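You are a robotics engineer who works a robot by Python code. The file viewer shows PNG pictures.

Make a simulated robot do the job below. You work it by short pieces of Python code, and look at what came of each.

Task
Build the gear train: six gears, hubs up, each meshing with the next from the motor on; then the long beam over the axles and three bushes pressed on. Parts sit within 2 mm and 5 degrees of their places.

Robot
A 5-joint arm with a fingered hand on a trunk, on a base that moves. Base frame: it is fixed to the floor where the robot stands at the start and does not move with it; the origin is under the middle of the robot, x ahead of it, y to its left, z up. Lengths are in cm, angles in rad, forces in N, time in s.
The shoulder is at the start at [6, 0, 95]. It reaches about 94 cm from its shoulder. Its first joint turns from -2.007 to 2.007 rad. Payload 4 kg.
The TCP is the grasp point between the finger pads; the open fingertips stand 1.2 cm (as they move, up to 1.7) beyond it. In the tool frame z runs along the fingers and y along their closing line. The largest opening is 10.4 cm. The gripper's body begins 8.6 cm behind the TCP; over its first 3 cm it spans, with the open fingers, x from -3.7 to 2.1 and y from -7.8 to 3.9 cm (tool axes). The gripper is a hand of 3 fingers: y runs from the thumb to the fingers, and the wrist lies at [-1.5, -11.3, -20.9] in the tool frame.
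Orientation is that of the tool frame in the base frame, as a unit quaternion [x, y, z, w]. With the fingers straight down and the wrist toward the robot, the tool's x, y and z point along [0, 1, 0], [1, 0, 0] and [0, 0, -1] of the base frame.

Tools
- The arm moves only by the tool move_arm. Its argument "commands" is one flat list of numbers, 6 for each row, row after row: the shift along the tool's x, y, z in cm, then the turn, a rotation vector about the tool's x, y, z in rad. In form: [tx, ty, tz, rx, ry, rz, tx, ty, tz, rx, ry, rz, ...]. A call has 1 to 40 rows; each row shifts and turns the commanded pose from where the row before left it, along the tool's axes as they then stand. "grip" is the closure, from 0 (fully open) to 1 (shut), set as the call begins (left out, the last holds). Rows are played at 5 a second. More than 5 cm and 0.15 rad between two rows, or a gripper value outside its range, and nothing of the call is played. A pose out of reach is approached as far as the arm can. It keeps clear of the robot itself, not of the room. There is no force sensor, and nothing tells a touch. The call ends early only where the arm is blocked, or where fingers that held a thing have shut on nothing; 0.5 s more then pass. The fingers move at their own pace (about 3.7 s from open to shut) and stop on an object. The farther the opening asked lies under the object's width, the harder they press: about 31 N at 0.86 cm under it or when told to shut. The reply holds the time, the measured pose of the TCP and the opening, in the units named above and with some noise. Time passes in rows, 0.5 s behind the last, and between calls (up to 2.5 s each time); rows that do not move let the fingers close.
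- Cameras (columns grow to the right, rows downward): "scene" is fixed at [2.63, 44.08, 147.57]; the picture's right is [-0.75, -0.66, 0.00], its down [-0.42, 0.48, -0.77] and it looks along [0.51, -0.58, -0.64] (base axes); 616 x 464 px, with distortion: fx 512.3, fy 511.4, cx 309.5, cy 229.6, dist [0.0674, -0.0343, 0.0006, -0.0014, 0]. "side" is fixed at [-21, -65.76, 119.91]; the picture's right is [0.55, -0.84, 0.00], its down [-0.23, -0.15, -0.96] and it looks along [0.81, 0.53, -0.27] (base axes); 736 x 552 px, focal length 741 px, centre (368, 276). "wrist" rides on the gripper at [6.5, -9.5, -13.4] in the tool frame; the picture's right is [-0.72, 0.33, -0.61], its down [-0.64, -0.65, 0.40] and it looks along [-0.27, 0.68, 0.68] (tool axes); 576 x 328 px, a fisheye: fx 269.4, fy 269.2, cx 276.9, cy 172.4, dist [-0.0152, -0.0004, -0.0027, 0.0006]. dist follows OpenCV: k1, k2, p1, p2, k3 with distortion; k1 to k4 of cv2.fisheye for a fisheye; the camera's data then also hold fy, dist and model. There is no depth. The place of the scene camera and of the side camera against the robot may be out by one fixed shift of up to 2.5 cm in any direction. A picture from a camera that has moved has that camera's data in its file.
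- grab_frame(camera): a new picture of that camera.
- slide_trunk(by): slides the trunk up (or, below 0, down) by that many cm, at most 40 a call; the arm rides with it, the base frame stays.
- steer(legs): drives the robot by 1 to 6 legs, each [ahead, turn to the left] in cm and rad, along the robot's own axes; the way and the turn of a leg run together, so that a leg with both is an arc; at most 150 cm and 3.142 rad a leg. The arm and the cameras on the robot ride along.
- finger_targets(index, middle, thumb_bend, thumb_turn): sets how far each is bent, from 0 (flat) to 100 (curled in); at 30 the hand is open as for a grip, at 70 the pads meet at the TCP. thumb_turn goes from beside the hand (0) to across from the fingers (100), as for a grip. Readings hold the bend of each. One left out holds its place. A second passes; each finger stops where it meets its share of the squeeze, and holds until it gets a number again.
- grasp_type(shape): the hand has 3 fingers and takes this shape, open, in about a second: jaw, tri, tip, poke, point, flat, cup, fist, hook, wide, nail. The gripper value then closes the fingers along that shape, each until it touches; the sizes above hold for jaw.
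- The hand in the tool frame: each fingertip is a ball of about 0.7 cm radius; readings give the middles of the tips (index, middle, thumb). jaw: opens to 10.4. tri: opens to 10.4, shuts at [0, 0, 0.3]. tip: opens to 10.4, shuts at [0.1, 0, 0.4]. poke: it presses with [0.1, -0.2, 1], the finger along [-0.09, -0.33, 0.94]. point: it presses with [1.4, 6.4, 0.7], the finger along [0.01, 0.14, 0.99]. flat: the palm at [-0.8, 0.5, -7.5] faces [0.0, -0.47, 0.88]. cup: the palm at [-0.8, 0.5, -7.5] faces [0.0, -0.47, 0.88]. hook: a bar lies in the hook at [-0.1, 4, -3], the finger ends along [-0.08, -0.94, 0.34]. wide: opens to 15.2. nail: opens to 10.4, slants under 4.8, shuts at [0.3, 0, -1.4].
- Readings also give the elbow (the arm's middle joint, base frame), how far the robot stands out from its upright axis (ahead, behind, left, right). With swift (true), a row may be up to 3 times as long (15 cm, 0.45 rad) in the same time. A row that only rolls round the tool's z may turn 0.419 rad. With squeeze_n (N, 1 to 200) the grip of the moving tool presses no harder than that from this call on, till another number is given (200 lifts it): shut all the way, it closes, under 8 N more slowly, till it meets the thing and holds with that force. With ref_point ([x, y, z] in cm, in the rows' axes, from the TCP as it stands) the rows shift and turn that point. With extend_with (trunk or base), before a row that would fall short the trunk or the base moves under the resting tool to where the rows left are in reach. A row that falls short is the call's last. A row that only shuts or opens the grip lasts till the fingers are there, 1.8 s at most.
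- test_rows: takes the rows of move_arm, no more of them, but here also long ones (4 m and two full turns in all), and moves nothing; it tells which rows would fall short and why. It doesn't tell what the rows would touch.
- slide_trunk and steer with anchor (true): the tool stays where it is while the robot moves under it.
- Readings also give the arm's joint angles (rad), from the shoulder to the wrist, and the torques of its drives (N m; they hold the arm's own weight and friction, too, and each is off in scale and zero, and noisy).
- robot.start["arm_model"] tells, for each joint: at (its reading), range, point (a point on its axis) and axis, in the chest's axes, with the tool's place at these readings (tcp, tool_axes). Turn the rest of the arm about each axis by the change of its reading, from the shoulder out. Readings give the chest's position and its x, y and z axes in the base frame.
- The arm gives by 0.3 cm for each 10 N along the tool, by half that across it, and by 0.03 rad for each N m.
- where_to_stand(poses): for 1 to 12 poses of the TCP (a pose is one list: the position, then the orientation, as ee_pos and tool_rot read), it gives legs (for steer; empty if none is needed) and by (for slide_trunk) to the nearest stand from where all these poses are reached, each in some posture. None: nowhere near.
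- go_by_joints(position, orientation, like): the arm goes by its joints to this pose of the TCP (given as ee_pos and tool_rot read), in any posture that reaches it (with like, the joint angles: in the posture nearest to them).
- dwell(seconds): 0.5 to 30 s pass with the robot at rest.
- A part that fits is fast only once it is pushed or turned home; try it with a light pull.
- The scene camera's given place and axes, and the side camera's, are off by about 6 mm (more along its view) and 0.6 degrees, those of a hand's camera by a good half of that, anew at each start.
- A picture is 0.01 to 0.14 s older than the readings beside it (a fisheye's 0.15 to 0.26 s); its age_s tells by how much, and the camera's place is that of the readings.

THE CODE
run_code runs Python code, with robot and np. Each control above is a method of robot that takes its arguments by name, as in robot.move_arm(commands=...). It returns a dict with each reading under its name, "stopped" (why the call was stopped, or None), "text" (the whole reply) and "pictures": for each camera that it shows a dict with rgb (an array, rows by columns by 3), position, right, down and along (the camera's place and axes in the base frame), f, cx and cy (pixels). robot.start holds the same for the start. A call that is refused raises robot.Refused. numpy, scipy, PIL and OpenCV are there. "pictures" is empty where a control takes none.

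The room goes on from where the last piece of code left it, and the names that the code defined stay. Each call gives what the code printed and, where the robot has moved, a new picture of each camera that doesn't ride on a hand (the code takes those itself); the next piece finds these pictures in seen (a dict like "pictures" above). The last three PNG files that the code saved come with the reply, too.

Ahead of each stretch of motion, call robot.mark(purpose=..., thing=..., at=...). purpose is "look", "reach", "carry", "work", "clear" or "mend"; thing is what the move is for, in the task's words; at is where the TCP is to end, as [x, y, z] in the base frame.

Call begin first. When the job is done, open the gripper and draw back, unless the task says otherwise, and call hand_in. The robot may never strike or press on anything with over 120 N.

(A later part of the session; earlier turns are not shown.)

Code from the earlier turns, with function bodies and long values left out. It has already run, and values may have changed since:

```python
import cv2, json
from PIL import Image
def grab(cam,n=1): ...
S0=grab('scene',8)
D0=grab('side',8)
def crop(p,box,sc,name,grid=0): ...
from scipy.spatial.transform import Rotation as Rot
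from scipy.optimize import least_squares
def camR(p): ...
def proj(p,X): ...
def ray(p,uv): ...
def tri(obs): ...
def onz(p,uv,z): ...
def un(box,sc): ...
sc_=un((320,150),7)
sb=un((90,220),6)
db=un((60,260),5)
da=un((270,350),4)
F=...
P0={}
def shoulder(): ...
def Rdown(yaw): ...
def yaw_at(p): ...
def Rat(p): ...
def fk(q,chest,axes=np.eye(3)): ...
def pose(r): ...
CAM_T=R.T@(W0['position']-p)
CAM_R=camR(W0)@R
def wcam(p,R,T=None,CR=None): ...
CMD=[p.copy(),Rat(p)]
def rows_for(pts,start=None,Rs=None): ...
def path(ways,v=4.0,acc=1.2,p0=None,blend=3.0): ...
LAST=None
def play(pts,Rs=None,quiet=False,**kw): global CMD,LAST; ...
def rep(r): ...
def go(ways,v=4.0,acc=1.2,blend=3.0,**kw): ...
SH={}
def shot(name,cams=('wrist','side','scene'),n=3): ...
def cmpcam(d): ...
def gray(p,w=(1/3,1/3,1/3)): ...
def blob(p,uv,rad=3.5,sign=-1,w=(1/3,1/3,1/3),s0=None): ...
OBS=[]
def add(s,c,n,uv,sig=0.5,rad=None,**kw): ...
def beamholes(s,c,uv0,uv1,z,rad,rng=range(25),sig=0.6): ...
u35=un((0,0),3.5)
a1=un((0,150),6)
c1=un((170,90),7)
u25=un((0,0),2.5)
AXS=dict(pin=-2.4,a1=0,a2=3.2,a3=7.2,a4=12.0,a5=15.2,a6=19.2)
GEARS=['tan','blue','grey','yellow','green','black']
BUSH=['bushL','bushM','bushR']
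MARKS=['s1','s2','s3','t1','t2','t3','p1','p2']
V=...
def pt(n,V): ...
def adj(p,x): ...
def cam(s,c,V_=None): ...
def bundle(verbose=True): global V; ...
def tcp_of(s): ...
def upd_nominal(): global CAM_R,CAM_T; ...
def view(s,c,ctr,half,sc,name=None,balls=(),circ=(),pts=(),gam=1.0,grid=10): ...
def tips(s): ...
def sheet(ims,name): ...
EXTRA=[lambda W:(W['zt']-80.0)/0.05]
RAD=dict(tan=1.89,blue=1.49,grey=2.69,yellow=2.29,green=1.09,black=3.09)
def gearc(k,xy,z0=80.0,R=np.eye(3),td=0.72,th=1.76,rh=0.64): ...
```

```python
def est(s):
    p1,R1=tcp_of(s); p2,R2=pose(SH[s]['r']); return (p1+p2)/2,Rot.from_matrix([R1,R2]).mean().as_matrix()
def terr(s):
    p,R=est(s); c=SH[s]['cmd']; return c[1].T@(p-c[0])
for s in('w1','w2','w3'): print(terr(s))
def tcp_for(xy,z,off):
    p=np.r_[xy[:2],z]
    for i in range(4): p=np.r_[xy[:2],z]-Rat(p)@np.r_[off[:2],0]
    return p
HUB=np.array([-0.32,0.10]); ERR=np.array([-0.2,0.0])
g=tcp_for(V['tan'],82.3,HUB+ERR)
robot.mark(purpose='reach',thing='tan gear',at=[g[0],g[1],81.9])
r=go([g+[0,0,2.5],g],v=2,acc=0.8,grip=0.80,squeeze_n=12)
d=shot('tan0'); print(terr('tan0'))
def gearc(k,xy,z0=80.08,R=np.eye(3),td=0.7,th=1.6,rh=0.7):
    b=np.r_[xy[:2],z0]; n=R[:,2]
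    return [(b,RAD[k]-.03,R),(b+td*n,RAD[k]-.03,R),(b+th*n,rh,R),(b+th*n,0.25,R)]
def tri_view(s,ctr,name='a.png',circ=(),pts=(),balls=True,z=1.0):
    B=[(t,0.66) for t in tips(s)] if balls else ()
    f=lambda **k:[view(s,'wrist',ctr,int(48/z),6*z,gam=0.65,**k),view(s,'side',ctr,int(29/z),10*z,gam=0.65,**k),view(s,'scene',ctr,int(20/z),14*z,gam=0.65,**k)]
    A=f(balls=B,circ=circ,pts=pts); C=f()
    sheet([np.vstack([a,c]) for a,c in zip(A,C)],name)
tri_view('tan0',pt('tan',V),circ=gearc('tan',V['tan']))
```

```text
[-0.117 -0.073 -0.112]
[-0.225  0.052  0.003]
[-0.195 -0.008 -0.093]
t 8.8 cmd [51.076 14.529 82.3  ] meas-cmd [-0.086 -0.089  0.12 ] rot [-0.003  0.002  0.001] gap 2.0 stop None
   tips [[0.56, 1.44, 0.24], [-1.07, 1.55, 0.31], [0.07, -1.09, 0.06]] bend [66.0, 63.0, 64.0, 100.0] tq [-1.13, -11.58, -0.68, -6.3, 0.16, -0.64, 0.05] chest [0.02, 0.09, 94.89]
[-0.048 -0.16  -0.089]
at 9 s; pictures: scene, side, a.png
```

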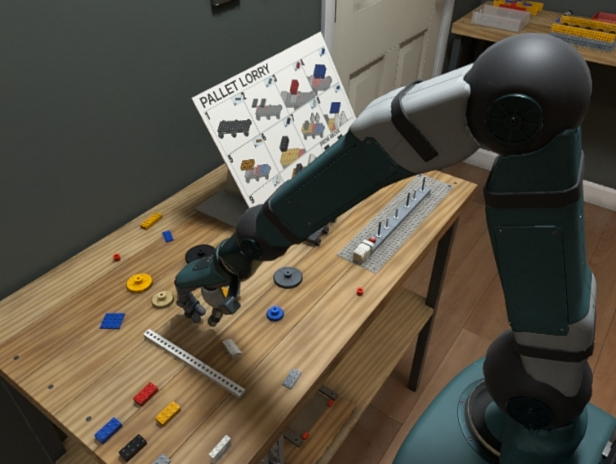

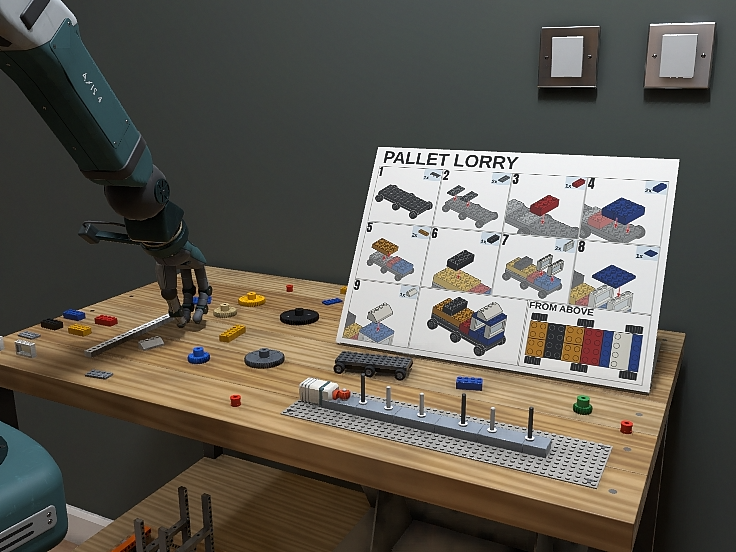

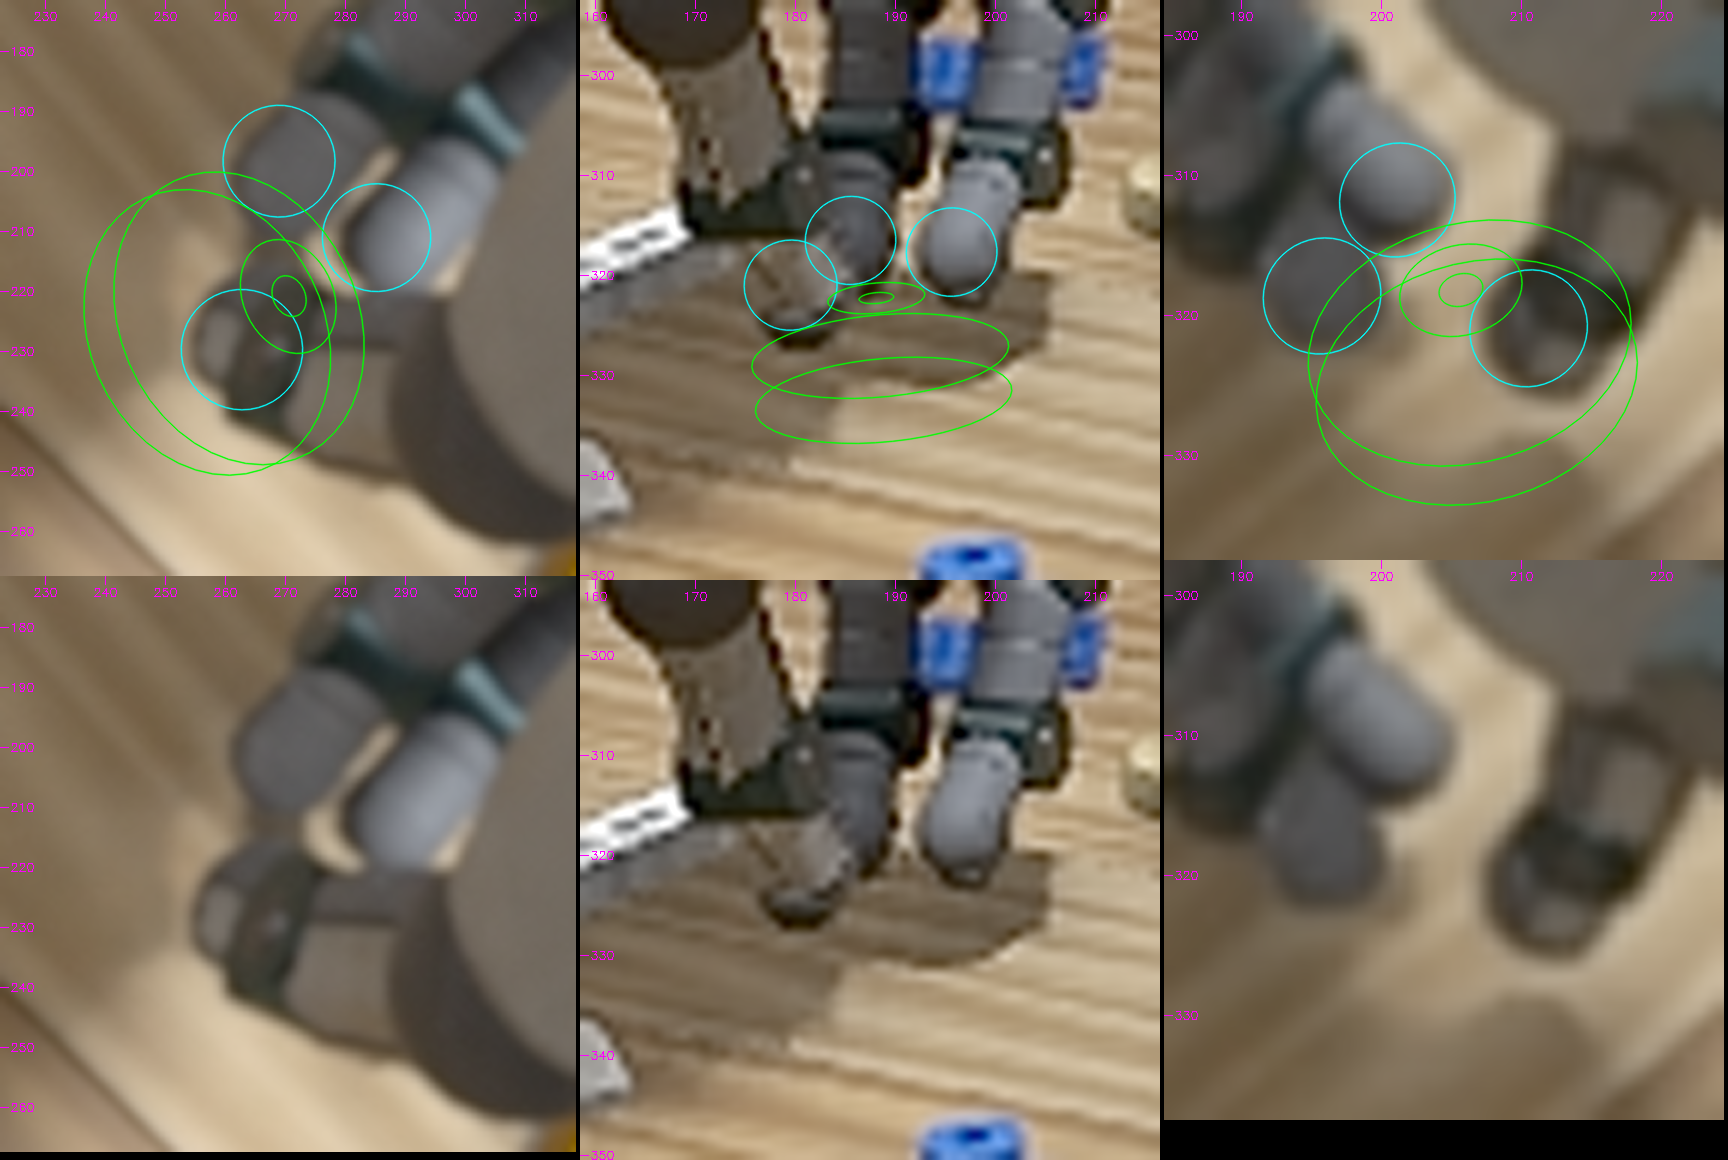

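```python
print(LAST['text'])
d=SH['tan0']
uv=blob(d['scene'],(161.5,296),2.2); X=onz(cam('tan0','scene'),uv,81.72); print(uv,X)
tri_view('tan0',X,circ=gearc('tan',X))
crop(d['wrist'],(0,0,440,328),3.5,'b.png',20)
print(np.array(path([g+[0,0,2.5],g],2,0.8,p0=[50.5,11,87.5])))
```

```text
t: 8.8
ee_pos: [50.99, 14.44, 82.42]
tool_rot: [0.601, 0.799, -0.002, 0.0]
finger_gap: 2.0
shape: jaw
bend: [66.0, 63.0, 64.0, 100.0]
fingertips: [[0.56, 1.44, 0.24], [-1.07, 1.55, 0.31], [0.07, -1.09, 0.06]]
joint angles: [-0.279, 0.182, 0.0, 2.244, 0.0, 0.073, -0.002]
joint torques: [-1.13, -11.58, -0.68, -6.3, 0.16, -0.64, 0.05]
elbow: [15.6, 2.87, 127.88]
joints allow a turn about the tool's z of: [0.0, 0.0]
trunk travel left (down, up): [-46.3, 52.7]
robot x, y, heading: [-0.42, 0.24, -0.0]
stands out: [56.8, 28.6, 32.6, 32.6]
chest position: [0.02, 0.09, 94.89]
chest axes: [[1.0, 0.0, 0.0], [0.0, 1.0, -0.0001], [0.0, 0.0001, 1.0]]
[155.725 288.296] [62.969 15.462 81.72 ]
[[50.555 11.34  87.24 ]
 [50.703 12.245 86.547]
 [50.926 13.61  85.405]
 [51.071 14.495 83.878]
 [51.076 14.529 82.731]
 [51.076 14.529 82.3  ]]
at 9 s; pictures: a.png, b.png
```

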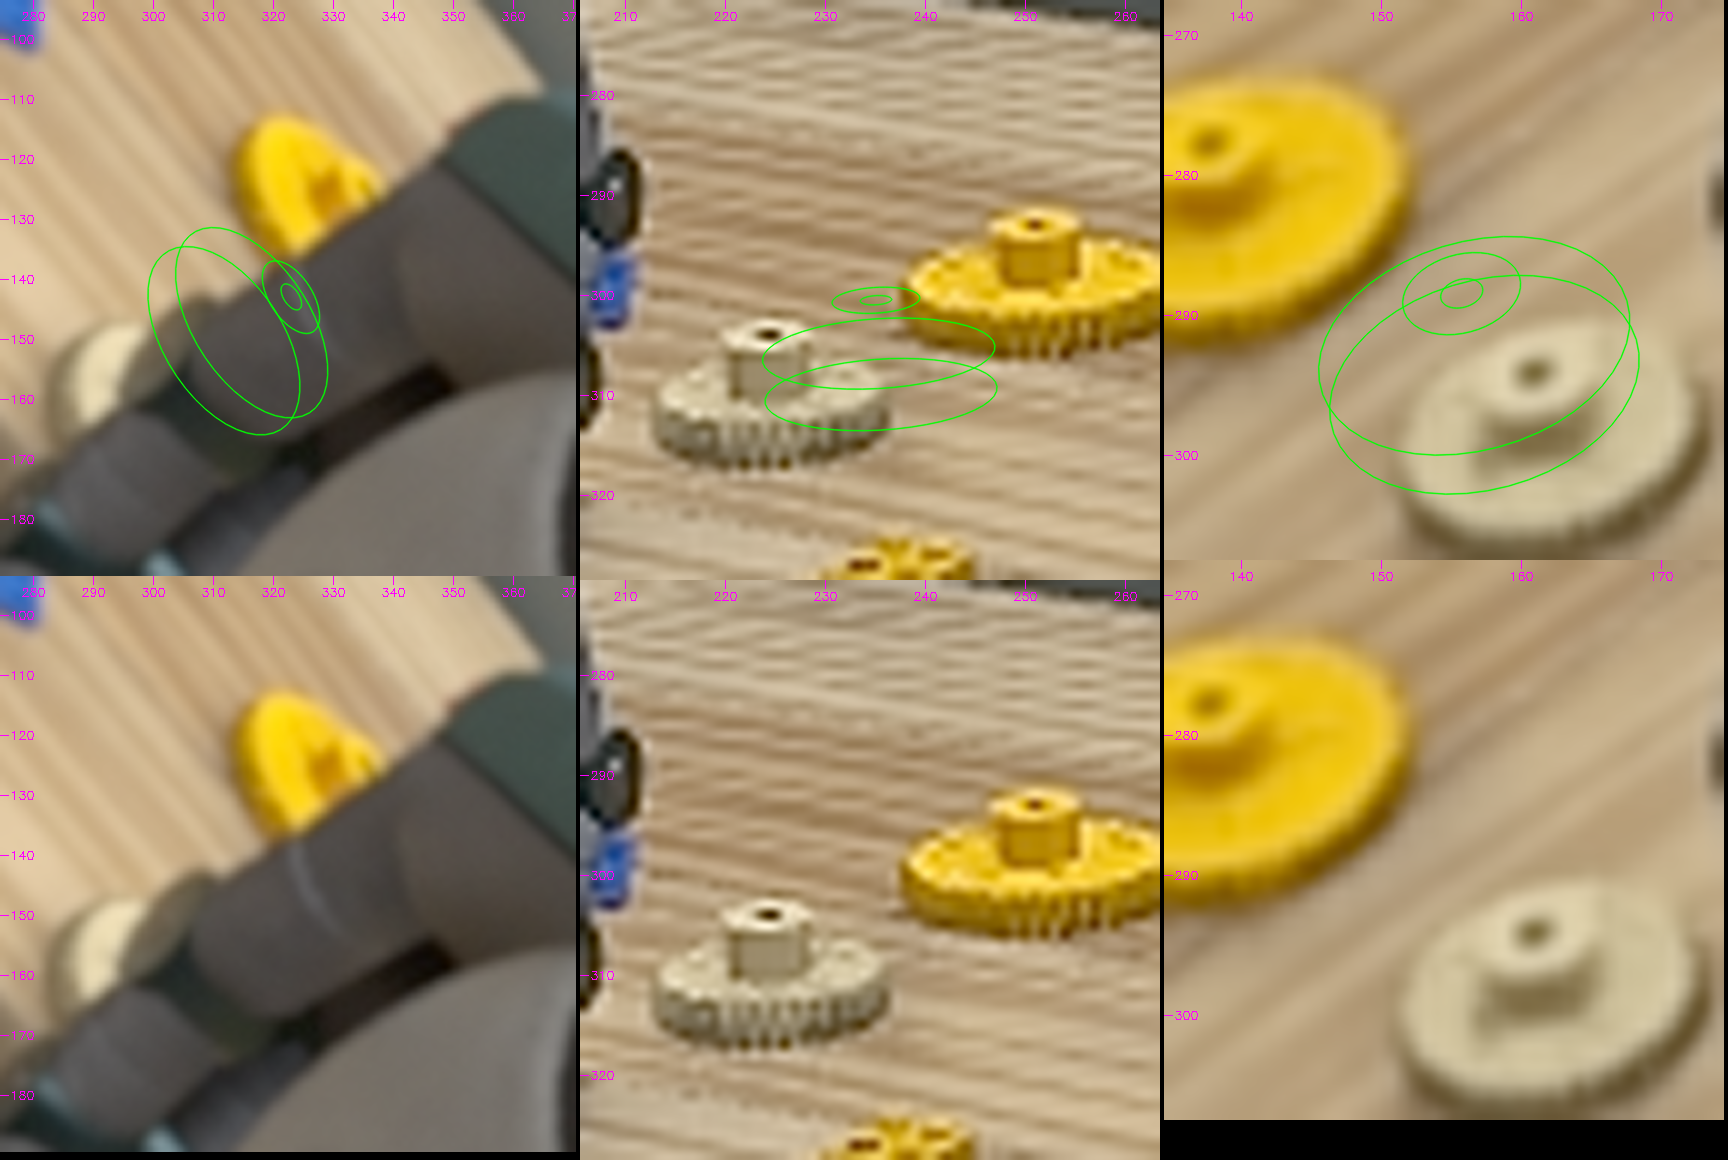

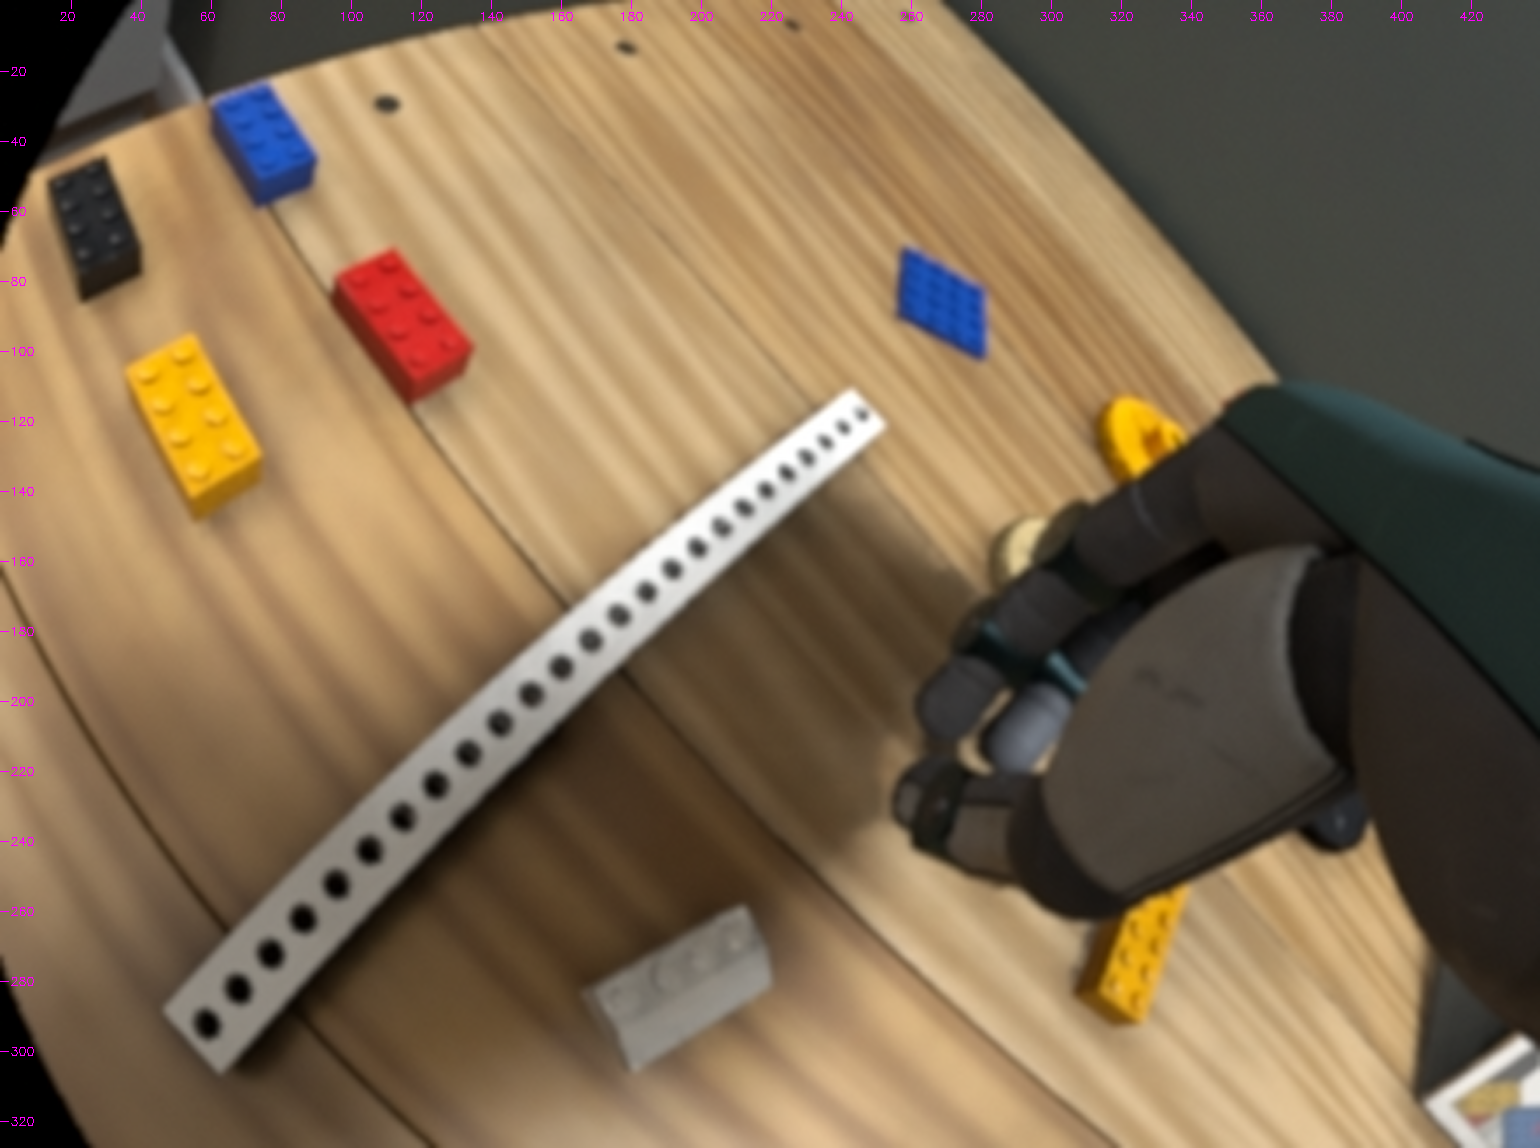

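```python
d=SH['tan0']
uv=blob(d['scene'],(161,294),2.0); X=onz(cam('tan0','scene'),uv,81.72); print(uv,X, tri([(cam('tan0','scene'),uv),(cam('tan0','side'),(224.4,304.0))]))
TAN=X
robot.mark(purpose='mend',thing='tan gear',at=[X[0],X[1],85])
r=go([[53,14.8,84.8]],v=2,acc=0.8)
g=tcp_for(TAN,85,HUB+[-0.1,-0.05])
r=go([g],v=3,acc=1.0,grip=0.72)
d=shot('tan1'); print(terr('tan1'))
tri_view('tan1',TAN+[0,0,1],circ=gearc('tan',TAN))
```

```text
[160.971 294.151] [61.148 15.69  81.72 ] (array([60.965, 15.781, 81.71 ]), [0.1504961579030727, 0.15049615790306142])
t 10.1 cmd [53.  14.8 84.8] meas-cmd [-0.01  0.04  0.09] rot [ 0.002 -0.004 -0.002] gap 2.01 stop None
   tips [[0.57, 1.71, 0.42], [-1.03, 1.77, 0.38], [-0.03, -1.88, 0.24]] bend [62.0, 62.0, 62.0, 100.0] tq [-1.39, -11.8, -0.58, -6.96, 0.2, -0.56, 0.0] chest [0.02, 0.09, 94.89]
t 11.8 cmd [60.993 16.083 85.   ] meas-cmd [-0.033 -0.083  0.18 ] rot [ 0.002 -0.001 -0.002] gap 2.89 stop None
   tips [[0.65, 2.15, 0.39], [-1.11, 2.07, 0.37], [0.01, -2.09, 0.29]] bend [59.0, 59.0, 59.0, 100.0] tq [-0.8, -14.38, -0.68, -7.47, 0.18, -0.68, -0.01] chest [0.02, 0.09, 94.89]
[-0.083 -0.129 -0.115]
at 12 s; pictures: scene, side, a.png
```

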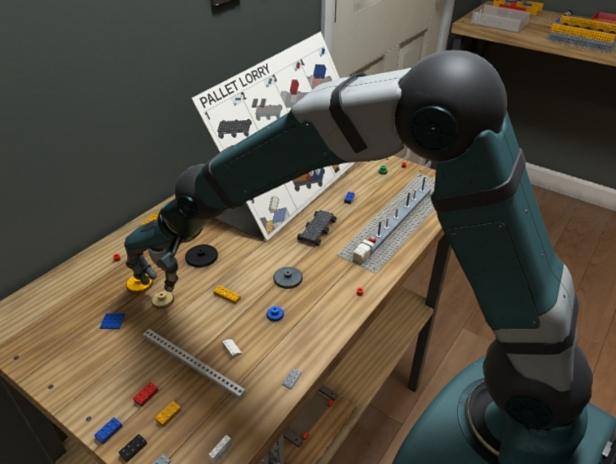

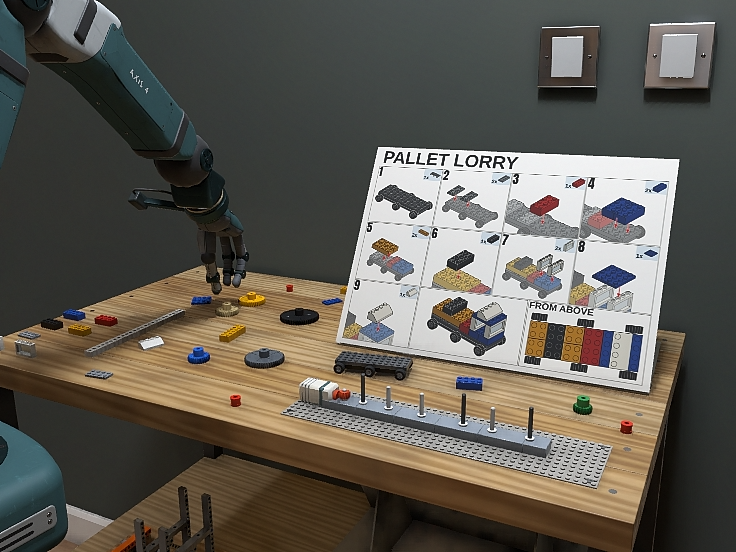

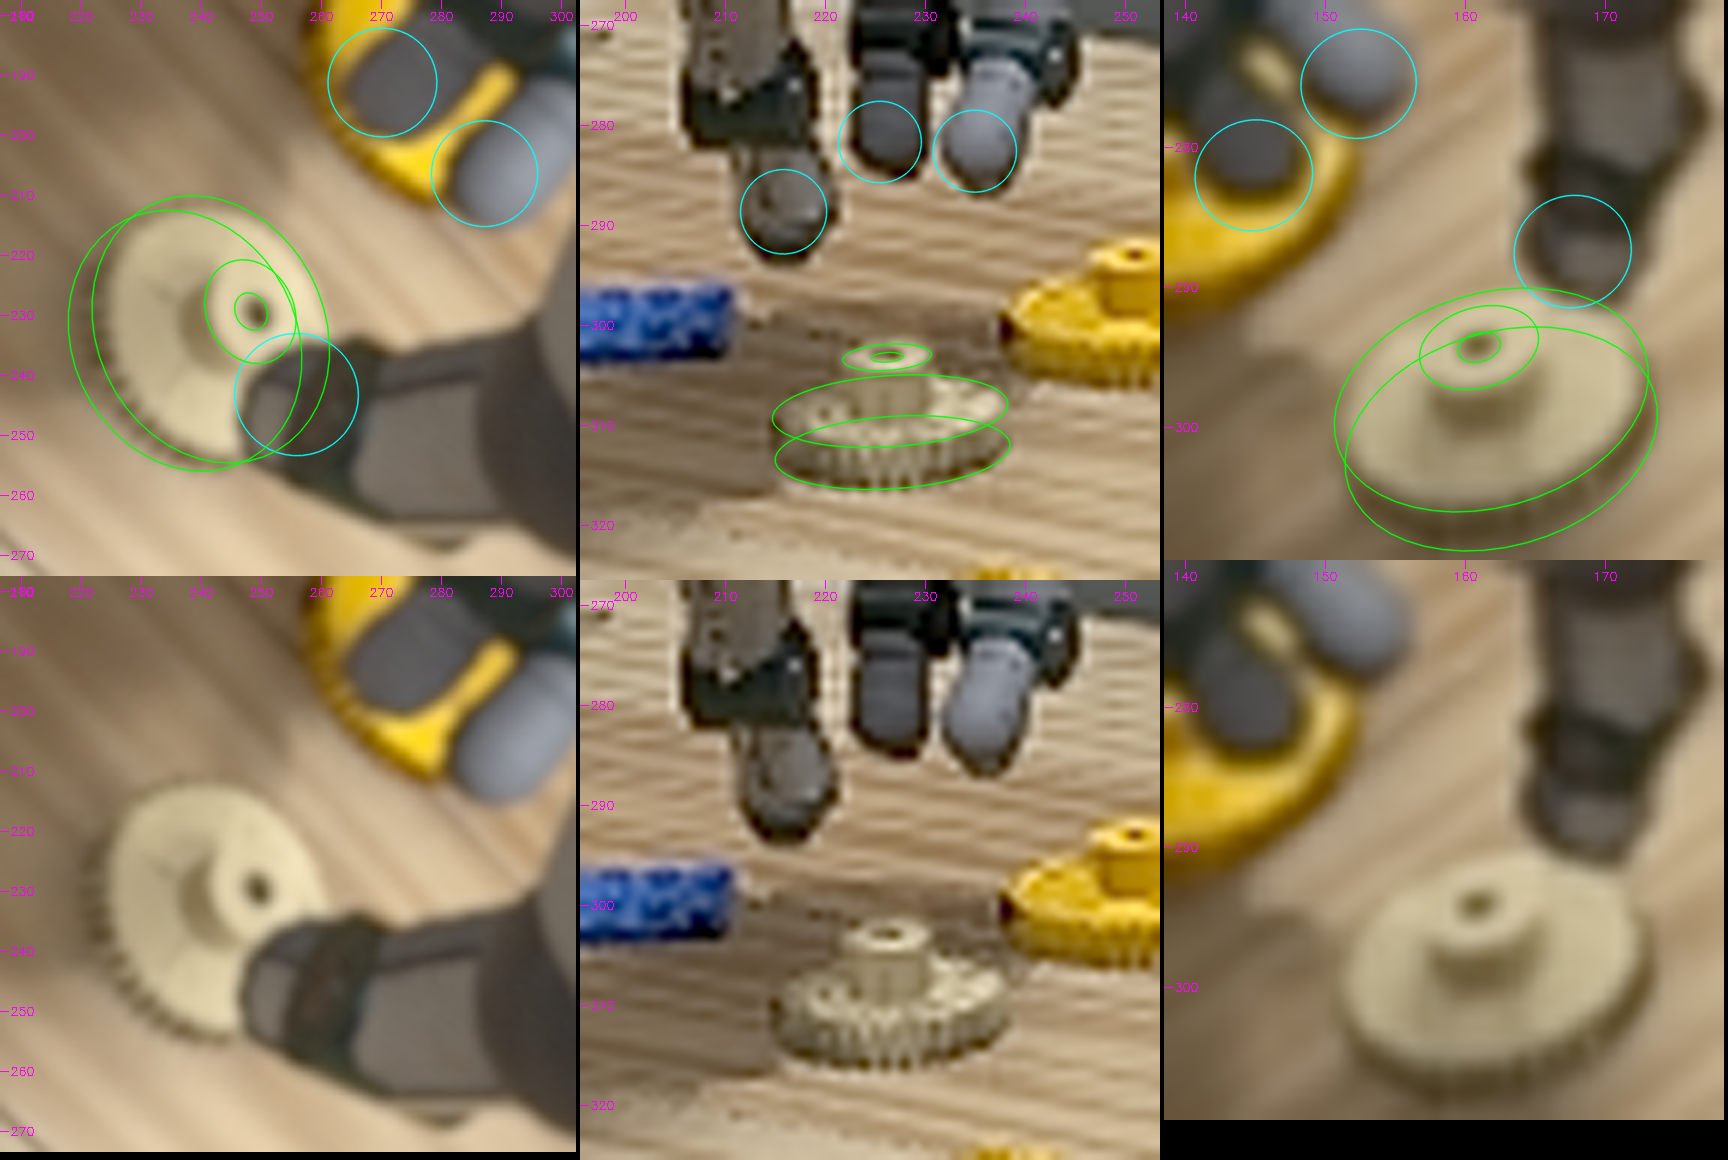

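```python
def hole(s,X,rad=3.5,c='wrist',z=None):
    q=cam(s,c); uv=blob(q,proj(q,X)[0],rad); return onz(q,uv,X[2] if z is None else z),uv
Xw,uv=hole('tan1',TAN); Xs,us=hole('tan1',TAN,2,'scene'); Xd,ud=hole('tan1',TAN,1.6,'side')
print(Xw,Xs,Xd,tri([(cam('tan1','wrist'),uv),(cam('tan1','scene'),us),(cam('tan1','side'),ud)]))
TAN=(Xw+Xs)/2
HUB=np.array([-0.25,0.08])
g=tcp_for(TAN,82.7,HUB+[-0.07,-0.09])
robot.mark(purpose='reach',thing='tan gear',at=[g[0],g[1],81.9])
r=go([g],v=0.7,acc=0.4,squeeze_n=4)
d=shot('tan2'); print(terr('tan2'))
tri_view('tan2',TAN,circ=gearc('tan',TAN))
```

```text
[61.181 15.608 81.72 ] [61.15  15.705 81.72 ] [61.283 15.899 81.72 ] (array([61.091, 15.69 , 81.809]), [0.06133535708745949, 0.0499497162054397, 0.015311731120804192])
t 13.0 cmd [61.094 15.968 82.7  ] meas-cmd [-0.134 -0.098 -0.03 ] rot [ 0.002 -0.001  0.001] gap 2.89 stop None
   tips [[0.65, 2.15, 0.39], [-1.11, 2.07, 0.37], [0.01, -2.09, 0.29]] bend [59.0, 59.0, 59.0, 100.0] tq [-0.98, -15.21, -0.53, -6.75, 0.21, -0.65, 0.06] chest [0.03, 0.09, 94.89]
[-0.091 -0.179  0.007]
at 13 s; pictures: scene, side, a.png
```

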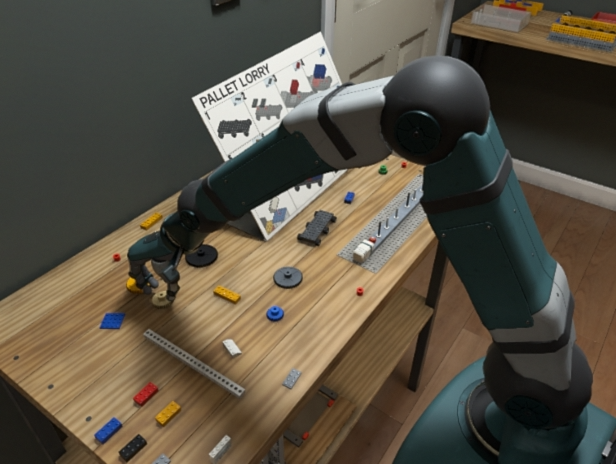

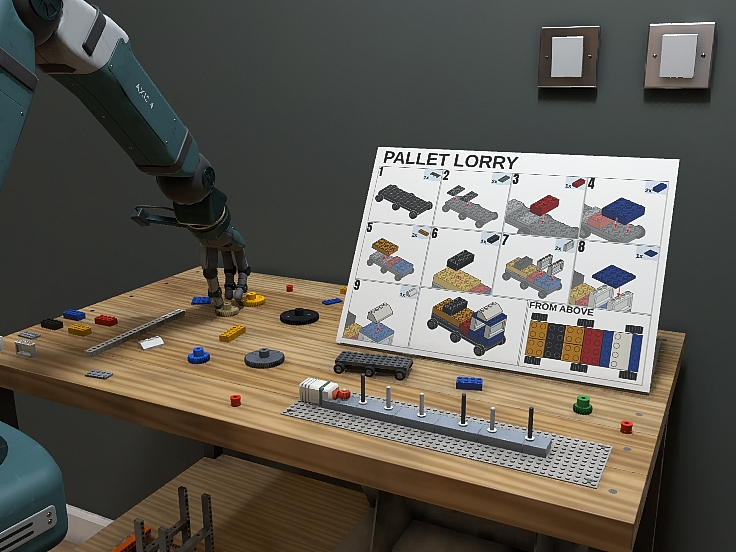

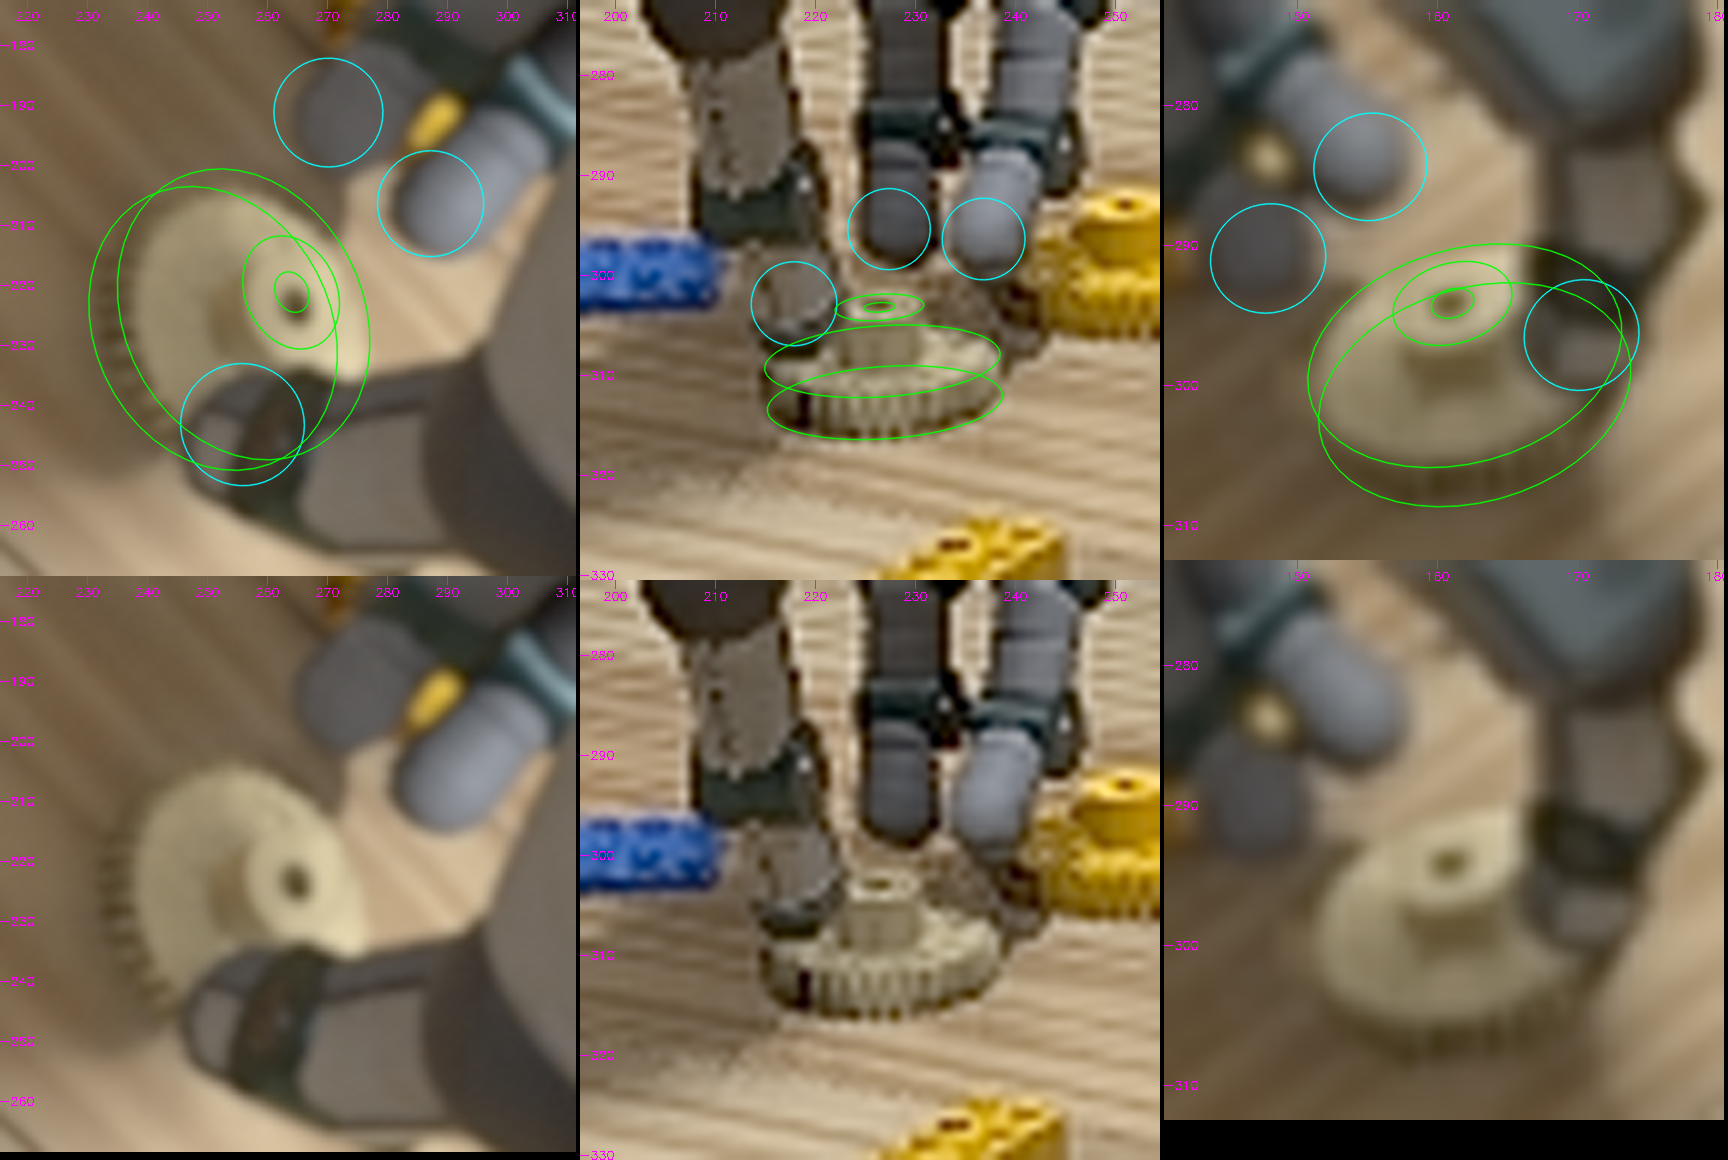

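```python
def dz(z,v=0.2,**kw): return go([np.r_[CMD[0][:2],z]],v=v,acc=max(v/1.5,0.15),**kw)
r=dz(82.15)
d=shot('tan3'); print(terr('tan3'))
tri_view('tan3',TAN,circ=gearc('tan',TAN))
```

```text
t 14.1 cmd [61.094 15.968 82.15 ] meas-cmd [-0.054  0.002  0.01 ] rot [ 0.002 -0.001  0.001] gap 2.89 stop None
   tips [[0.65, 2.15, 0.39], [-1.11, 2.07, 0.37], [0.01, -2.09, 0.29]] bend [59.0, 59.0, 59.0, 100.0] tq [-1.19, -15.25, -0.44, -6.59, 0.2, -0.68, 0.04] chest [0.02, 0.09, 94.89]
[-0.022 -0.046 -0.022]
at 14 s; pictures: scene, side, a.png
```

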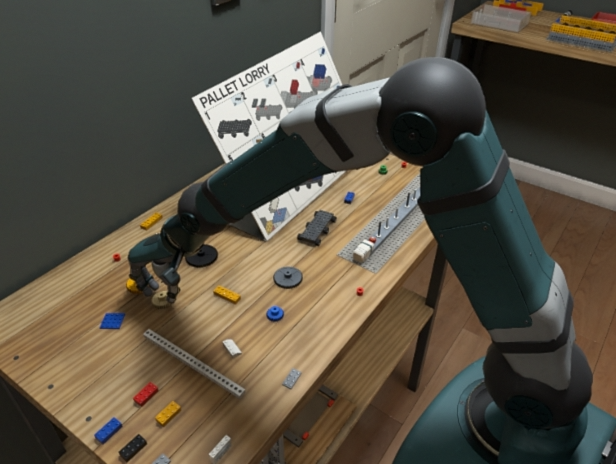

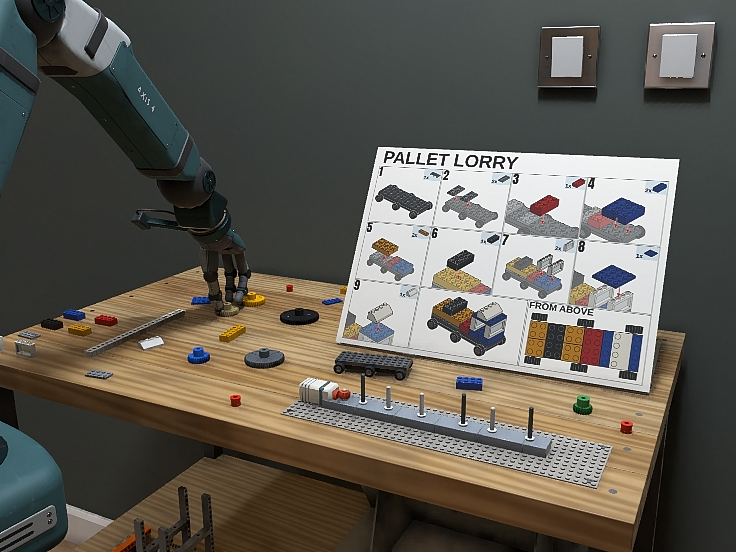

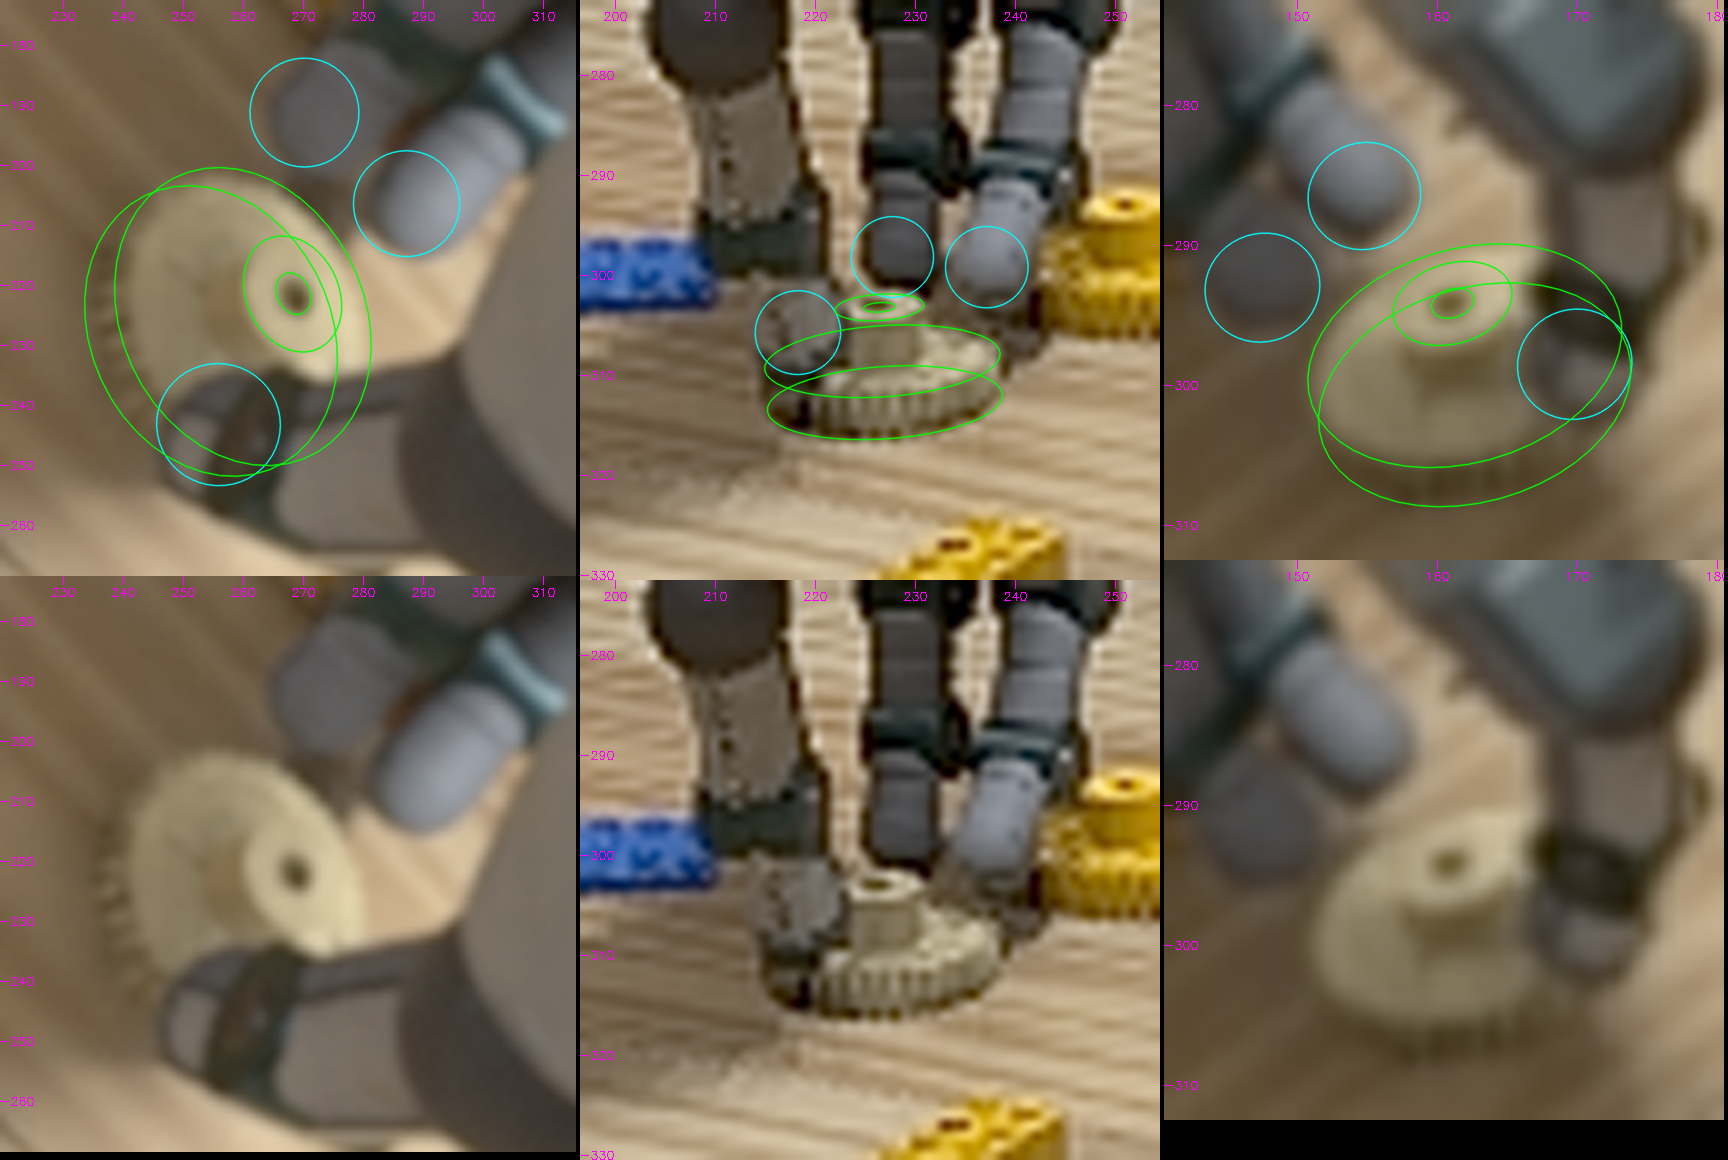

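```python
def close(sq,rows=1,grip=1.0,**kw): return play([CMD[0].copy() for i in range(rows)],Rs=[CMD[1]]*rows,grip=grip,squeeze_n=sq,**kw)
r=dz(81.95)
r=close(4)
d=shot('tan4'); print(terr('tan4'))
tri_view('tan4',TAN,circ=gearc('tan',TAN))
```

```text
t 15.0 cmd [61.094 15.968 81.95 ] meas-cmd [-0.144 -0.068  0.03 ] rot [ 0.002 -0.001 -0.002] gap 2.89 stop None
   tips [[0.65, 2.15, 0.39], [-1.11, 2.07, 0.37], [0.01, -2.09, 0.29]] bend [59.0, 59.0, 59.0, 100.0] tq [-1.19, -14.99, -0.5, -6.84, 0.19, -0.67, 0.06] chest [0.02, 0.09, 94.89]
t 16.7 cmd [61.094 15.968 81.95 ] meas-cmd [-0.154 -0.058  0.06 ] rot [ 0.002 -0.001 -0.002] gap 1.09 stop None
   tips [[0.69, 0.73, 0.39], [-1.1, 1.29, 0.37], [0.0, -1.62, 0.35]] bend [70.0, 66.0, 63.0, 100.0] tq [-1.09, -14.98, -0.66, -6.54, 0.16, -0.55, 0.03] chest [0.02, 0.09, 94.89]
[-0.054 -0.126 -0.069]
at 17 s; pictures: scene, side, a.png
```

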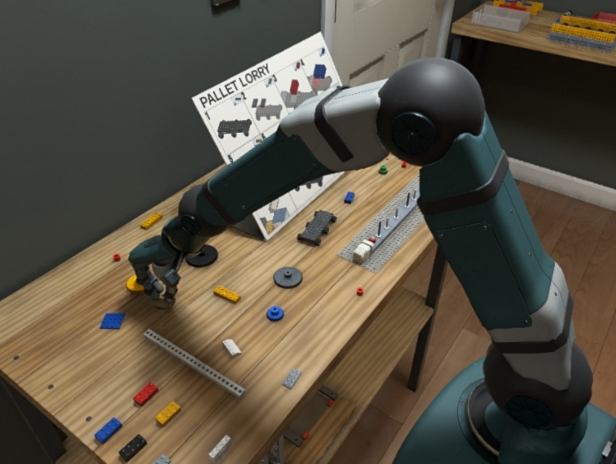

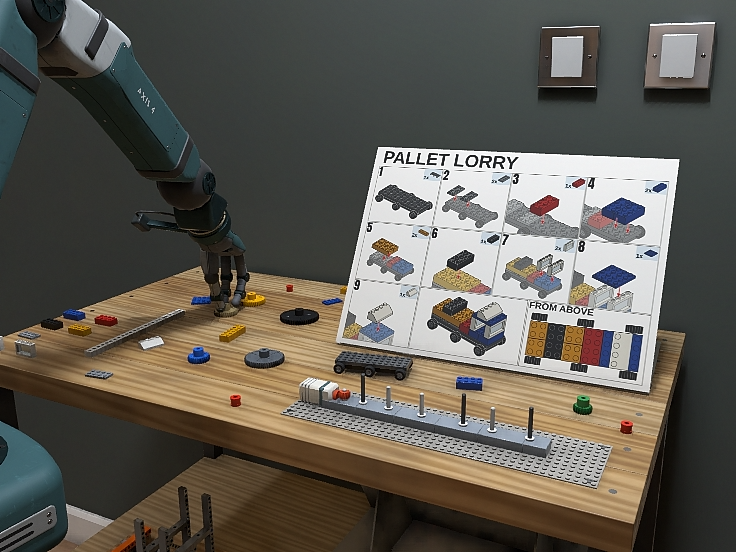

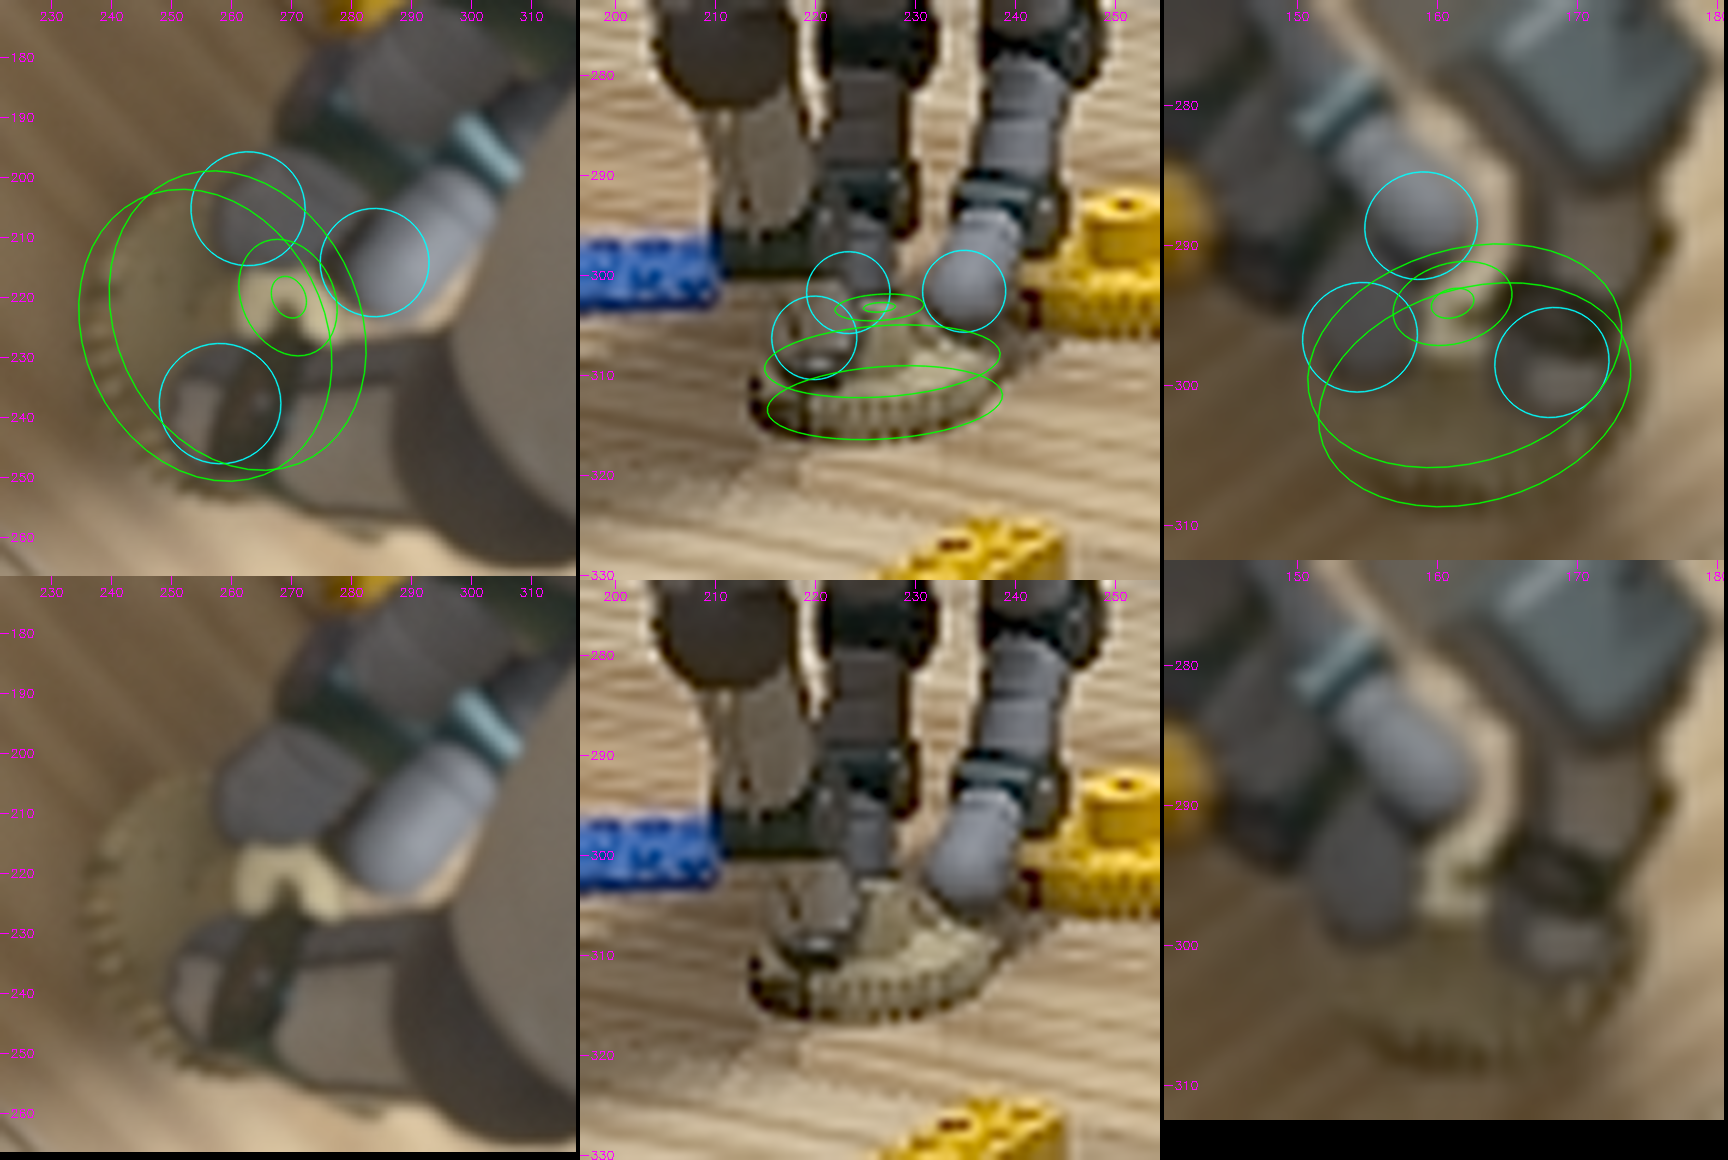

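```python
r=close(9,rows=2)
d=shot('tan5'); print(terr('tan5'))
tri_view('tan5',TAN,circ=gearc('tan',TAN),z=1.3)
```

```text
t 17.5 cmd [61.094 15.968 81.95 ] meas-cmd [-0.154 -0.058  0.07 ] rot [ 0.002 -0.001 -0.002] gap 0.9 stop None
   tips [[0.63, 0.58, 0.39], [-1.16, 0.97, 0.29], [-0.03, -1.49, 0.31]] bend [70.0, 69.0, 64.0, 100.0] tq [-0.98, -14.88, -0.51, -6.72, 0.18, -0.47, 0.02] chest [0.01, 0.09, 94.89]
[-0.054 -0.131 -0.077]
at 18 s; pictures: scene, side, a.png
```

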